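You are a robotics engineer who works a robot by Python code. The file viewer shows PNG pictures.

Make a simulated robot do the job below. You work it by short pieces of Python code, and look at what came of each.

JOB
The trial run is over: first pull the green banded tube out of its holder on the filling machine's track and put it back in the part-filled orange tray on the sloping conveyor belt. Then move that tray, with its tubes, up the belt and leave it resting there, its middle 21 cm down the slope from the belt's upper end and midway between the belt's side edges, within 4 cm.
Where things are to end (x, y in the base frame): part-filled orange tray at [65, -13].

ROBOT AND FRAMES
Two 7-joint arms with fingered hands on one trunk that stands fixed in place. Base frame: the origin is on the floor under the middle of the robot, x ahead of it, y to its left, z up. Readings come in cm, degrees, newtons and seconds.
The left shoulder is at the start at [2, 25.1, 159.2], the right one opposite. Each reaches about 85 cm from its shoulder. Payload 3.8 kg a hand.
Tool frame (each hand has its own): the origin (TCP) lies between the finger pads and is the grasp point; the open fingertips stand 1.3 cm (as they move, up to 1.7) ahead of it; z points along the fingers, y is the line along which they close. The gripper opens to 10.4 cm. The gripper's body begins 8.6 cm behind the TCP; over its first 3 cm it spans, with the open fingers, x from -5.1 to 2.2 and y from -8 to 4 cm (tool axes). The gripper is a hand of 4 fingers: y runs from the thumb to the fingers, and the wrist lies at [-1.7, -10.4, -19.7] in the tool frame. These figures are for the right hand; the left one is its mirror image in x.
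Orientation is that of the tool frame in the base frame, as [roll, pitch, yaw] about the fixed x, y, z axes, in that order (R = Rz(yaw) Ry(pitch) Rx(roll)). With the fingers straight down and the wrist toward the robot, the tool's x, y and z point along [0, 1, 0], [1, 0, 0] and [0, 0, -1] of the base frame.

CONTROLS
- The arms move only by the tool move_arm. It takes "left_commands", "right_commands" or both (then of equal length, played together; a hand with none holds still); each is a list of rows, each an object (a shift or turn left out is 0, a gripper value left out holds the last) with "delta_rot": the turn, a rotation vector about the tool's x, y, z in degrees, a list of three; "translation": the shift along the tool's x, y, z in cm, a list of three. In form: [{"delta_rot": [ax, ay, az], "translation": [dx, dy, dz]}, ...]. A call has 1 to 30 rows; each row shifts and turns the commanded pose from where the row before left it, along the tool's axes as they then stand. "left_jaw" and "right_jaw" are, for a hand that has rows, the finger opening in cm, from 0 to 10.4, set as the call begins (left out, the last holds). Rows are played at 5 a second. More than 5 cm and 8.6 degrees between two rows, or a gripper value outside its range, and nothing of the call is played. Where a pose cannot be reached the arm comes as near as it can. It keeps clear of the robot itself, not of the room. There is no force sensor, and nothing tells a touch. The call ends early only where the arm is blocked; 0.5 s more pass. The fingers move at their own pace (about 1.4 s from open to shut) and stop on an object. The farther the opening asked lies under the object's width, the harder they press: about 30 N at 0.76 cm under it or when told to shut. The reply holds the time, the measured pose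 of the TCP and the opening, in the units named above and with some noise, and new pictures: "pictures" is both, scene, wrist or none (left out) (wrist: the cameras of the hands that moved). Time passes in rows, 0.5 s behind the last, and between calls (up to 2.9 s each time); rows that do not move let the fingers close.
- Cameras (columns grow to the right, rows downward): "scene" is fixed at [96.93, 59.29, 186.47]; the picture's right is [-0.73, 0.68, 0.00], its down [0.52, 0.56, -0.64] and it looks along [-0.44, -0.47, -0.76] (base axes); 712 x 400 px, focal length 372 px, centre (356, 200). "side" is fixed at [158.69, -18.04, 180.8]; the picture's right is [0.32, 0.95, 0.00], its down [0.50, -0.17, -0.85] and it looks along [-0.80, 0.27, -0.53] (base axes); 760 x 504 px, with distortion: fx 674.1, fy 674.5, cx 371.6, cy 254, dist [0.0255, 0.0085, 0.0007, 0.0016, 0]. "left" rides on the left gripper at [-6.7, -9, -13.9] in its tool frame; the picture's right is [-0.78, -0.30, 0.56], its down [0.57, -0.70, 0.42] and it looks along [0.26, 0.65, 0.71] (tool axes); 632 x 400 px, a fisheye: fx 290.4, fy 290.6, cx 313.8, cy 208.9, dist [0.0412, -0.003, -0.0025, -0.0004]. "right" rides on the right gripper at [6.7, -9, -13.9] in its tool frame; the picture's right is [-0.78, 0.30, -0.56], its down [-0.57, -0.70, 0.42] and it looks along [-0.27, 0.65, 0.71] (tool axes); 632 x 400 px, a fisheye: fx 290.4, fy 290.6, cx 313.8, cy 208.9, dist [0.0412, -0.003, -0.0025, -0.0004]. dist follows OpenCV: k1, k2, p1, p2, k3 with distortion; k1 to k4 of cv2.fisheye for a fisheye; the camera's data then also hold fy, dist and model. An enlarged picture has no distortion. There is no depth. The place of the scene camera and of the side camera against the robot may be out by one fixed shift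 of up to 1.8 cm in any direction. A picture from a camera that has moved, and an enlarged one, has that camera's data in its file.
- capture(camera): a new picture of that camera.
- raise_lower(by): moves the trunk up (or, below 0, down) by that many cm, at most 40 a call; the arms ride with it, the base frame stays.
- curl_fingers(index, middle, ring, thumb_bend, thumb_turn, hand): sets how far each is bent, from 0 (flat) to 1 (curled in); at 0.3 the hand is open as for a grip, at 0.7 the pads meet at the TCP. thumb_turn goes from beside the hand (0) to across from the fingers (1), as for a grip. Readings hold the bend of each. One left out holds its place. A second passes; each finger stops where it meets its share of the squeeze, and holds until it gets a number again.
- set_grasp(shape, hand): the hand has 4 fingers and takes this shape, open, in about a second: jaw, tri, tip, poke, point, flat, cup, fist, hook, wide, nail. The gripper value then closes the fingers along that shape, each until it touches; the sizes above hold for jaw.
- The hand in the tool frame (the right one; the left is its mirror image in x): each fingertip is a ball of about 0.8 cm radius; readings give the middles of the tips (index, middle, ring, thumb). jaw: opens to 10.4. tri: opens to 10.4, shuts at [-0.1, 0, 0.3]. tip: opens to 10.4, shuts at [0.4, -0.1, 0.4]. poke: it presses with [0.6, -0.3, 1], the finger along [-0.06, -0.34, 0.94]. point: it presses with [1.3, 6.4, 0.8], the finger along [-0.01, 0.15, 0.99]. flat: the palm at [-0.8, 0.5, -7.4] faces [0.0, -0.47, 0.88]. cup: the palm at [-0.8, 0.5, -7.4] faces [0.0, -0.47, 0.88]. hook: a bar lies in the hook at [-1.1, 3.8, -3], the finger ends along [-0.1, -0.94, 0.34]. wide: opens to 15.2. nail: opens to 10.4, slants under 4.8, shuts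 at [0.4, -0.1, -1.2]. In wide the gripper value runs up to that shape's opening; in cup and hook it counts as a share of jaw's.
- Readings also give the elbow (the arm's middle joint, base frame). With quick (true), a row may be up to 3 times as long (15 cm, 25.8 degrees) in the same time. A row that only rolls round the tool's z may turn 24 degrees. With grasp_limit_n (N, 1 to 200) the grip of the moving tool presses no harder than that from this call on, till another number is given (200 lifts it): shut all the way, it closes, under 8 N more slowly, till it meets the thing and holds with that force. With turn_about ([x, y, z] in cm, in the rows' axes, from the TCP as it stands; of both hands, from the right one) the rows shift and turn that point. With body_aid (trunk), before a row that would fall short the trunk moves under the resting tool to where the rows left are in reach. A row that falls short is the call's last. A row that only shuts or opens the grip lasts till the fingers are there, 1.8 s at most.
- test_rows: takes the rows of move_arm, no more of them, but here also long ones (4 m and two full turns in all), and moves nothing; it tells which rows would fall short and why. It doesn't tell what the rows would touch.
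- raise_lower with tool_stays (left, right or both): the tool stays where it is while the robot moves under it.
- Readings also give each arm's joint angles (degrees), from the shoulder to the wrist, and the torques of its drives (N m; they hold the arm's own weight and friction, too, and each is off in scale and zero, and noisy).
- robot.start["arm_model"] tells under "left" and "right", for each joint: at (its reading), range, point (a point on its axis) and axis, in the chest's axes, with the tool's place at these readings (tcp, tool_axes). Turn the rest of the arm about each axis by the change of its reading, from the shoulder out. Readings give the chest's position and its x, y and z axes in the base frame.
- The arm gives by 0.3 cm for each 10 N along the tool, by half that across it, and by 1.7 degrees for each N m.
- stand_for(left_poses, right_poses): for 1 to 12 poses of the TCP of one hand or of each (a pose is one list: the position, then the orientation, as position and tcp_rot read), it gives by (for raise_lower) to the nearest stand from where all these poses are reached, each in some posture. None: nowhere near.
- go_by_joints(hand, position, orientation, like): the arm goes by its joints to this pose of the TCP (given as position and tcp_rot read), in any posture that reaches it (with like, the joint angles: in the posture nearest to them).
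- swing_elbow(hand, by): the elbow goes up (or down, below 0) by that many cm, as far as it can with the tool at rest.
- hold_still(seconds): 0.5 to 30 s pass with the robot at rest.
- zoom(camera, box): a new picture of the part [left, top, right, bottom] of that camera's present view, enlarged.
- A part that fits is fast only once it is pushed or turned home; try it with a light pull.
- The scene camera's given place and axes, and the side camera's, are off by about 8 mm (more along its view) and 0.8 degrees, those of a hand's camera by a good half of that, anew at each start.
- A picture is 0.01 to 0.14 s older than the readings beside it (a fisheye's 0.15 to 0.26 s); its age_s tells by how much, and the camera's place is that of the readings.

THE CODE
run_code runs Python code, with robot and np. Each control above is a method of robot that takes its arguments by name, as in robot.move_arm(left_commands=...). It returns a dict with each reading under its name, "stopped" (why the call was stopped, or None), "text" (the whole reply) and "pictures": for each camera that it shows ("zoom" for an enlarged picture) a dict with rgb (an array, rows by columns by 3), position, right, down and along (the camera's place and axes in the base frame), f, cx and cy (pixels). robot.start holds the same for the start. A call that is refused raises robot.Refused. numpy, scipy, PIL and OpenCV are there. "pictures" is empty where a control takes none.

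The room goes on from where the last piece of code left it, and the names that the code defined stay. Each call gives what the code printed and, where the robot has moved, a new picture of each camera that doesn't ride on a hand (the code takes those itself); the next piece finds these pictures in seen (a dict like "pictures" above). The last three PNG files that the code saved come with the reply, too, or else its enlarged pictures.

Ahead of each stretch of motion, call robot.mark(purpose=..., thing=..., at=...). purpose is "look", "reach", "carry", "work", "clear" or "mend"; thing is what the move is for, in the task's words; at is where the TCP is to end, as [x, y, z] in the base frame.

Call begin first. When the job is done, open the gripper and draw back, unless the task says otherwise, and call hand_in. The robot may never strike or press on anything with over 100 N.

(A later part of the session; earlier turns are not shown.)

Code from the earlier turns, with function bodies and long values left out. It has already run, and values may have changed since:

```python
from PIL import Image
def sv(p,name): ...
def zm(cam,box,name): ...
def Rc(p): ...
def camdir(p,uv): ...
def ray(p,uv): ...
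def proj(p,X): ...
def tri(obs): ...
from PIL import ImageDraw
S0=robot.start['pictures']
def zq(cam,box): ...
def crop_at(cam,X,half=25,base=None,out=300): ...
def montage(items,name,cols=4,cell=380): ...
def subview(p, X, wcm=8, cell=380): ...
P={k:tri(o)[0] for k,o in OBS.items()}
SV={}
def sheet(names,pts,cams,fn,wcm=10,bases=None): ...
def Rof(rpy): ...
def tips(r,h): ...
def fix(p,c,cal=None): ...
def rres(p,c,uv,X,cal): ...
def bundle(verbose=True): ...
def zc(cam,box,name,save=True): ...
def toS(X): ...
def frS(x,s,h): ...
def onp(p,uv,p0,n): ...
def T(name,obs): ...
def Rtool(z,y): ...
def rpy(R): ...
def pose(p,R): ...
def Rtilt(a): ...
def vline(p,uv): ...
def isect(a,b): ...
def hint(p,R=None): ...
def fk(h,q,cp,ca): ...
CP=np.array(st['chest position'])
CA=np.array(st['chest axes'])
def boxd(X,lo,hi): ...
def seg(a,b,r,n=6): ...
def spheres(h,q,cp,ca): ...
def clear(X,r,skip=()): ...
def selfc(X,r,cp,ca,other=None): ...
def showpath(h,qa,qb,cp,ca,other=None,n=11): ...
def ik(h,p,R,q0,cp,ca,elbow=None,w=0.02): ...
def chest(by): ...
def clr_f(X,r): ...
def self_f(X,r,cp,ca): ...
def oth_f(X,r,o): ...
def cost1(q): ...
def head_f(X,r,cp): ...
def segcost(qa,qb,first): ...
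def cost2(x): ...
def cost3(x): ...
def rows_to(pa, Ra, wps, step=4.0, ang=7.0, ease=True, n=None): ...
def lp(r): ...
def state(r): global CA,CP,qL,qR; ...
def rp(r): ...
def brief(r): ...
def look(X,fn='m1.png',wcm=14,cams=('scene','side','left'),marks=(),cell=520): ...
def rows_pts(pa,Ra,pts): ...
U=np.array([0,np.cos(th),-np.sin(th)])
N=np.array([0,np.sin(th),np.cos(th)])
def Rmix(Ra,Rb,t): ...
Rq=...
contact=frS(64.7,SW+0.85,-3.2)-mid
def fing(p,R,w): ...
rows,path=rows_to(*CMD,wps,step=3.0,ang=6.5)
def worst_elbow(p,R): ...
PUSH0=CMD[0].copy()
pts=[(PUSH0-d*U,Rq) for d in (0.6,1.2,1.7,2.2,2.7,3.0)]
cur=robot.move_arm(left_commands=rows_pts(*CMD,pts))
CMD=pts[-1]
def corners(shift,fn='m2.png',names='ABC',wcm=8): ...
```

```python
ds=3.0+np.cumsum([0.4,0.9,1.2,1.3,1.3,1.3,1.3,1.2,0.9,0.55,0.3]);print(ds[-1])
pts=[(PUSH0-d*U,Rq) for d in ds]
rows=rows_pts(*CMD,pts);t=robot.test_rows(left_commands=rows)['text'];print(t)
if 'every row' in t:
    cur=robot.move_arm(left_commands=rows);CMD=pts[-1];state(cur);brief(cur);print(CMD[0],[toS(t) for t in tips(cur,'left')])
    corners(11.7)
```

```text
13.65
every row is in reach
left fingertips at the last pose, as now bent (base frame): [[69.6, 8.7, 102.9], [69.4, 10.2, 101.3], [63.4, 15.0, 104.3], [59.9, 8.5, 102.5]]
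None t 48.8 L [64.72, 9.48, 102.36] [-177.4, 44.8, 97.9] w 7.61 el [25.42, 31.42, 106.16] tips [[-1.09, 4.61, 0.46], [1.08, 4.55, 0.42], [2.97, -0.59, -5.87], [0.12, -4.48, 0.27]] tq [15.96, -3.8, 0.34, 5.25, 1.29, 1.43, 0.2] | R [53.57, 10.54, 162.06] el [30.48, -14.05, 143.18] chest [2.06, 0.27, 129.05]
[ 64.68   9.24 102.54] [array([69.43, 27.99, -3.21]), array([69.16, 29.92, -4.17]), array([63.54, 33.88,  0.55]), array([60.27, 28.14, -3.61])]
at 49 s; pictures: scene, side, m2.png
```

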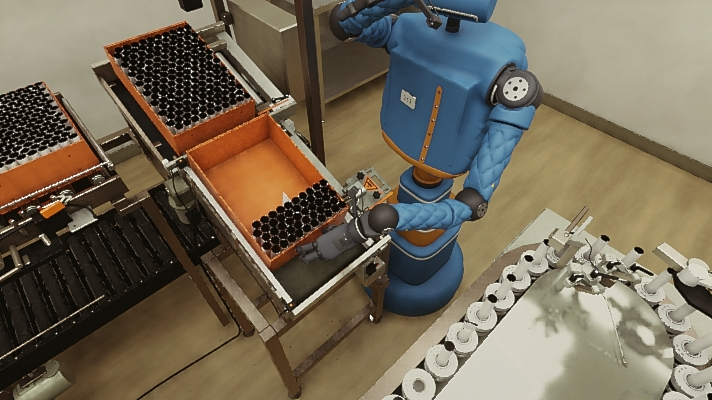

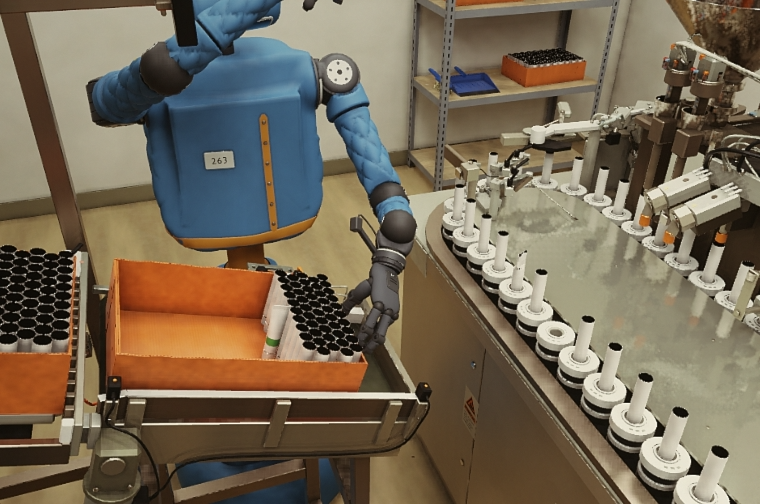

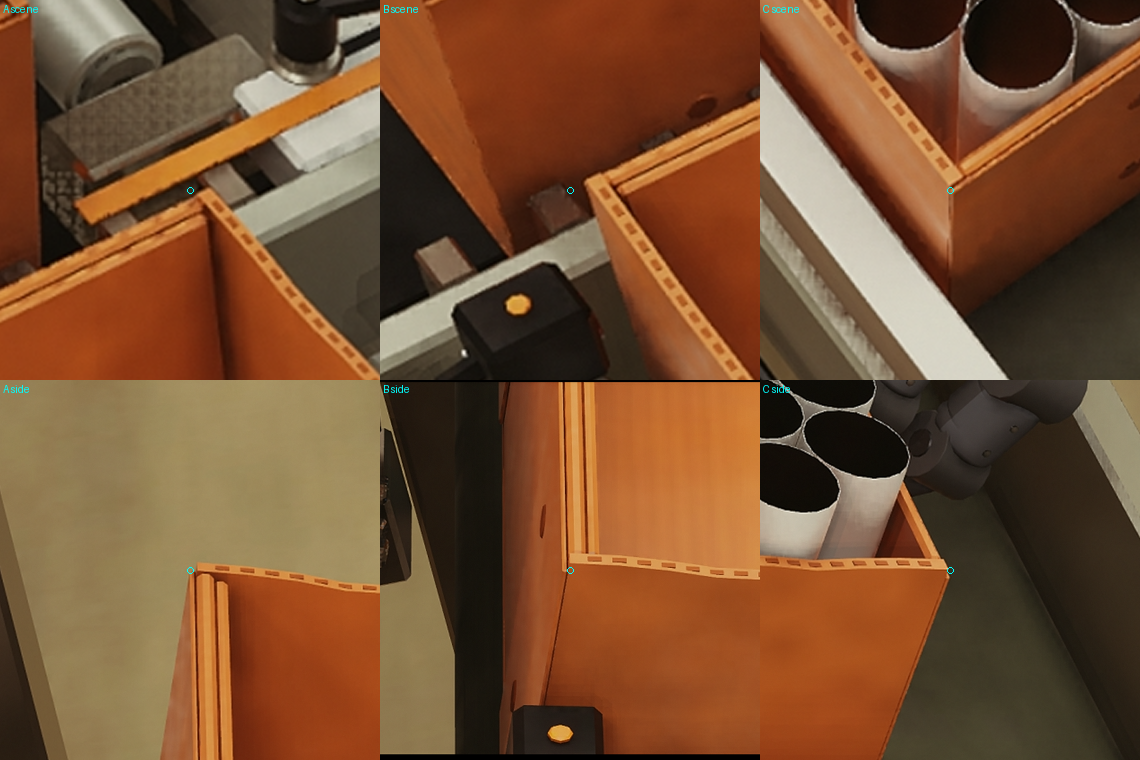

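```python
PE=CMD[0].copy();END=np.array([62,20,116.])
robot.mark(purpose='clear',thing='part-filled orange tray',at=[float(v) for v in END])
pts=[(PE+d*U+h*N,Rq) for d,h in ((0.4,0),(1.1,0.1),(2.0,0.5))]
cur=robot.move_arm(left_commands=rows_pts(*CMD,pts));CMD=pts[-1];state(cur);brief(cur)
corners(11.7)
```

```text
None t 49.9 L [64.81, 11.26, 102.58] [-177.3, 45.1, 98.0] w 8.21 el [25.81, 32.8, 106.39] tips [[-1.12, 4.79, 0.41], [1.11, 4.77, 0.38], [3.06, -0.7, -5.44], [0.04, -4.93, 0.35]] tq [15.27, -0.31, 1.13, 3.8, 0.49, 0.92, 0.12] | R [53.58, 10.51, 162.05] el [30.48, -14.05, 143.18] chest [2.19, 0.14, 129.15]
at 53 s; pictures: scene, side, m2.png
```

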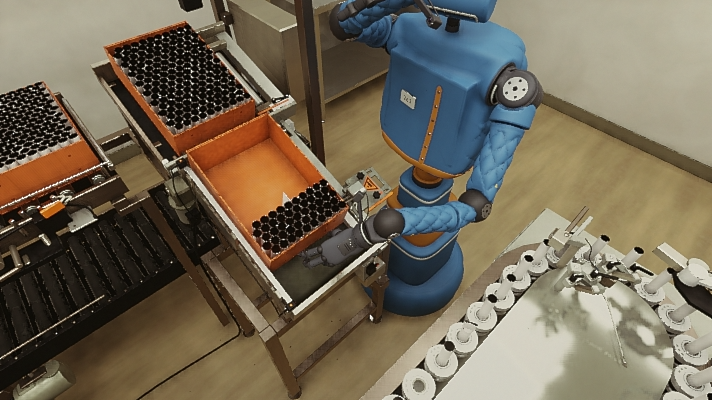

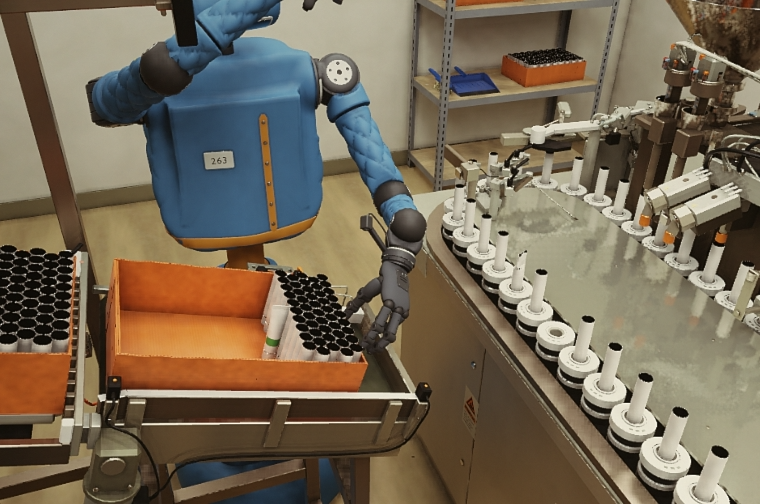

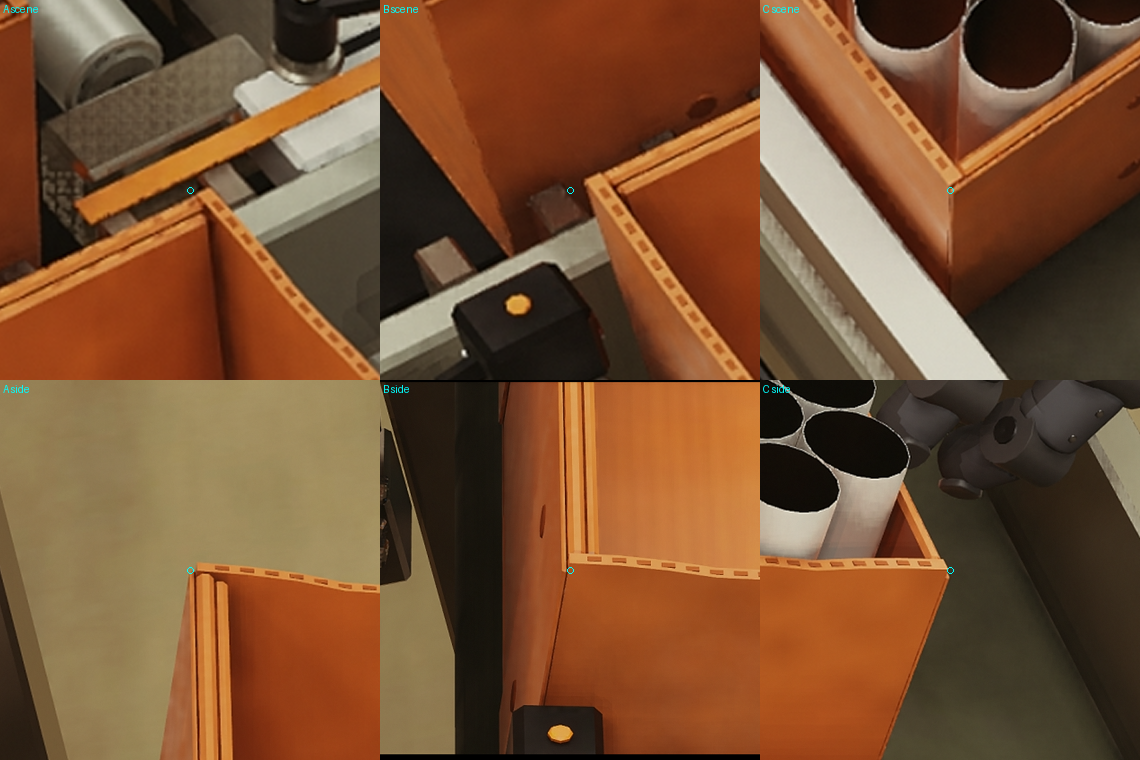

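```python
wps=[(CMD[0]+[0,3.5,4],Rq),(np.array([62,20.5,119.]),Rmix(Rq,Rtilt(0),0.5))]
rows,path=rows_to(*CMD,wps,step=3.5)
print([min(worst_elbow(p,R)) for p,R in path])
t=robot.test_rows(left_commands=rows)['text'];print(t)
if 'every row' in t and min(min(worst_elbow(p,R)) for p,R in path)>1.5:
    robot.mark(purpose='clear',thing='part-filled orange tray',at=[62,20.5,119])
    cur=robot.move_arm(left_commands=rows,left_jaw=10.4);CMD=path[-1];state(cur);brief(cur)
    corners(11.7)
    zc('side',[60,230,440,440],'f_side');zc('scene',[160,90,410,320],'f_scene')
```

```text
[5.9, 5.1, 4.6, 4.9, 5.7, 6.9, 7.8, 8.3]
every row is in reach
left fingertips at the last pose, as now bent (base frame): [[66.9, 19.6, 119.0], [66.8, 21.6, 118.2], [61.1, 25.3, 122.8], [57.1, 20.1, 118.7]]
None t 59.2 L [62.09, 20.36, 119.14] [-179.6, 22.8, 93.6] w 9.6 el [30.34, 38.66, 117.17] tips [[-1.25, 5.46, 0.38], [1.13, 5.96, 0.37], [3.06, -0.7, -5.44], [0.01, -6.03, 0.04]] tq [15.07, 0.15, 2.18, 1.83, 0.06, 0.94, 0.2] | R [53.58, 10.5, 162.05] el [30.48, -14.05, 143.18] chest [2.19, 0.17, 129.2]
at 64 s; pictures: scene, side, m2.png, f_side.png, f_scene.png
```

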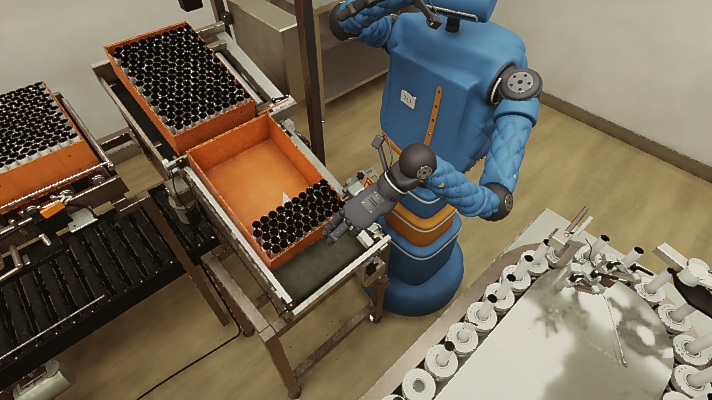

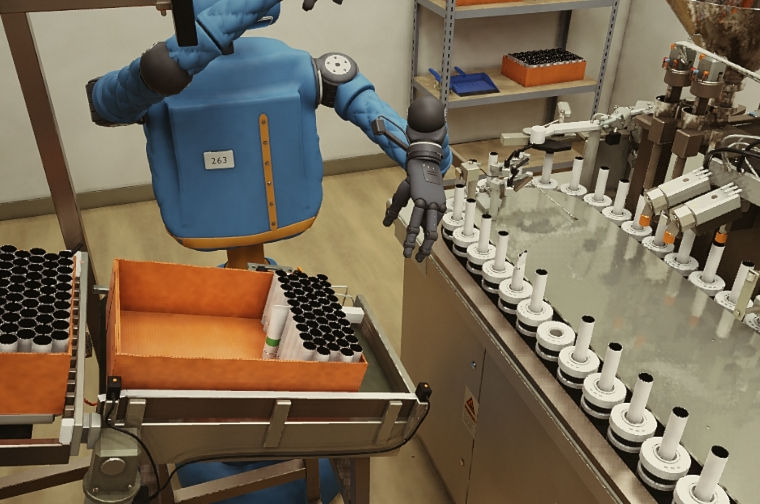

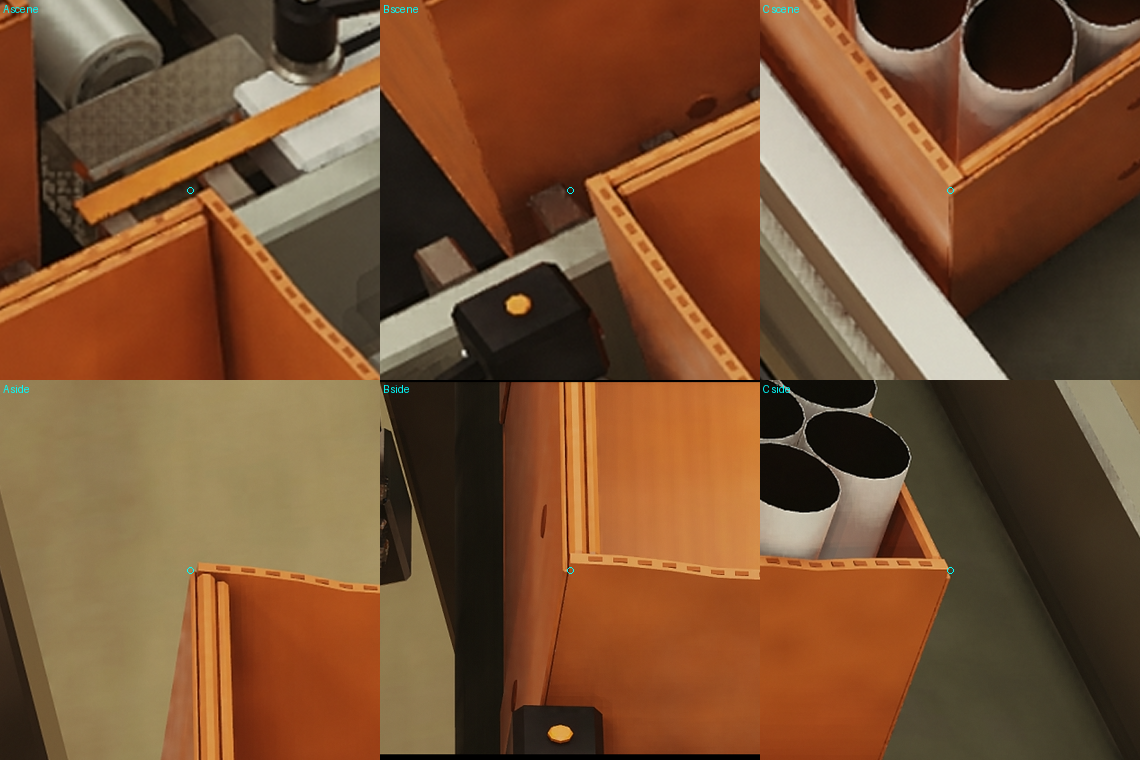

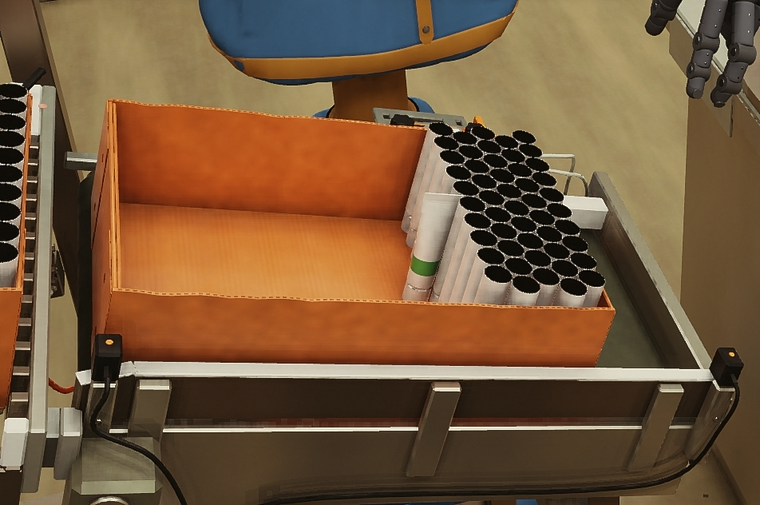

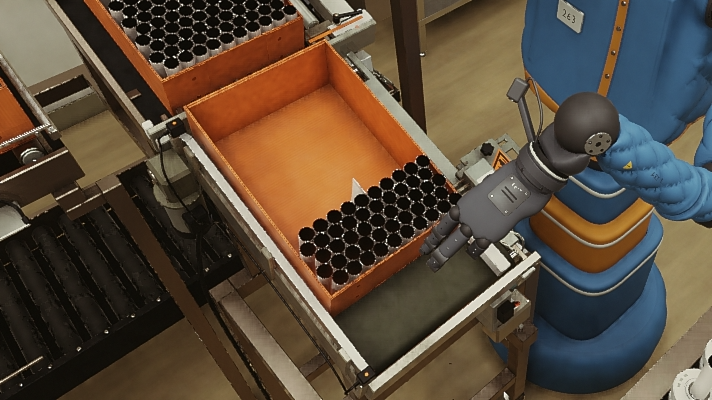

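```python
F={}
for n,a,b in [('A',(208,187),(197,183)),('B',(205,180),(190,181)),('C',(193,187),(187,188))]:
    F[n],e=tri([(SV[n+'n','scene'],a),(SV[n+'n','side'],b)]);print(n,F[n],toS(F[n]),e)
m=(F['A']+F['C'])/2
print('base middle',m-10.7*N,'body middle',m-5.35*N,'from belt end',toS(m)[1]+12.45)
```

```text
A [ 51.36 -27.8  117.73] [ 51.36 -11.54   0.01] [0.02 0.02]
B [ 77.49 -27.99 117.8 ] [ 77.49 -11.74   0.01] [0.04 0.04]
C [ 77.71   9.17 105.92] [77.71 27.27 -0.01] [0. 0.]
base middle [ 64.53 -12.57 101.63] body middle [ 64.53 -10.94 106.73] from belt end 20.31747243094964
at 64 s; pictures: none, as the robot has not moved
```

Request:
hand_in()

```text
Handed in.
```

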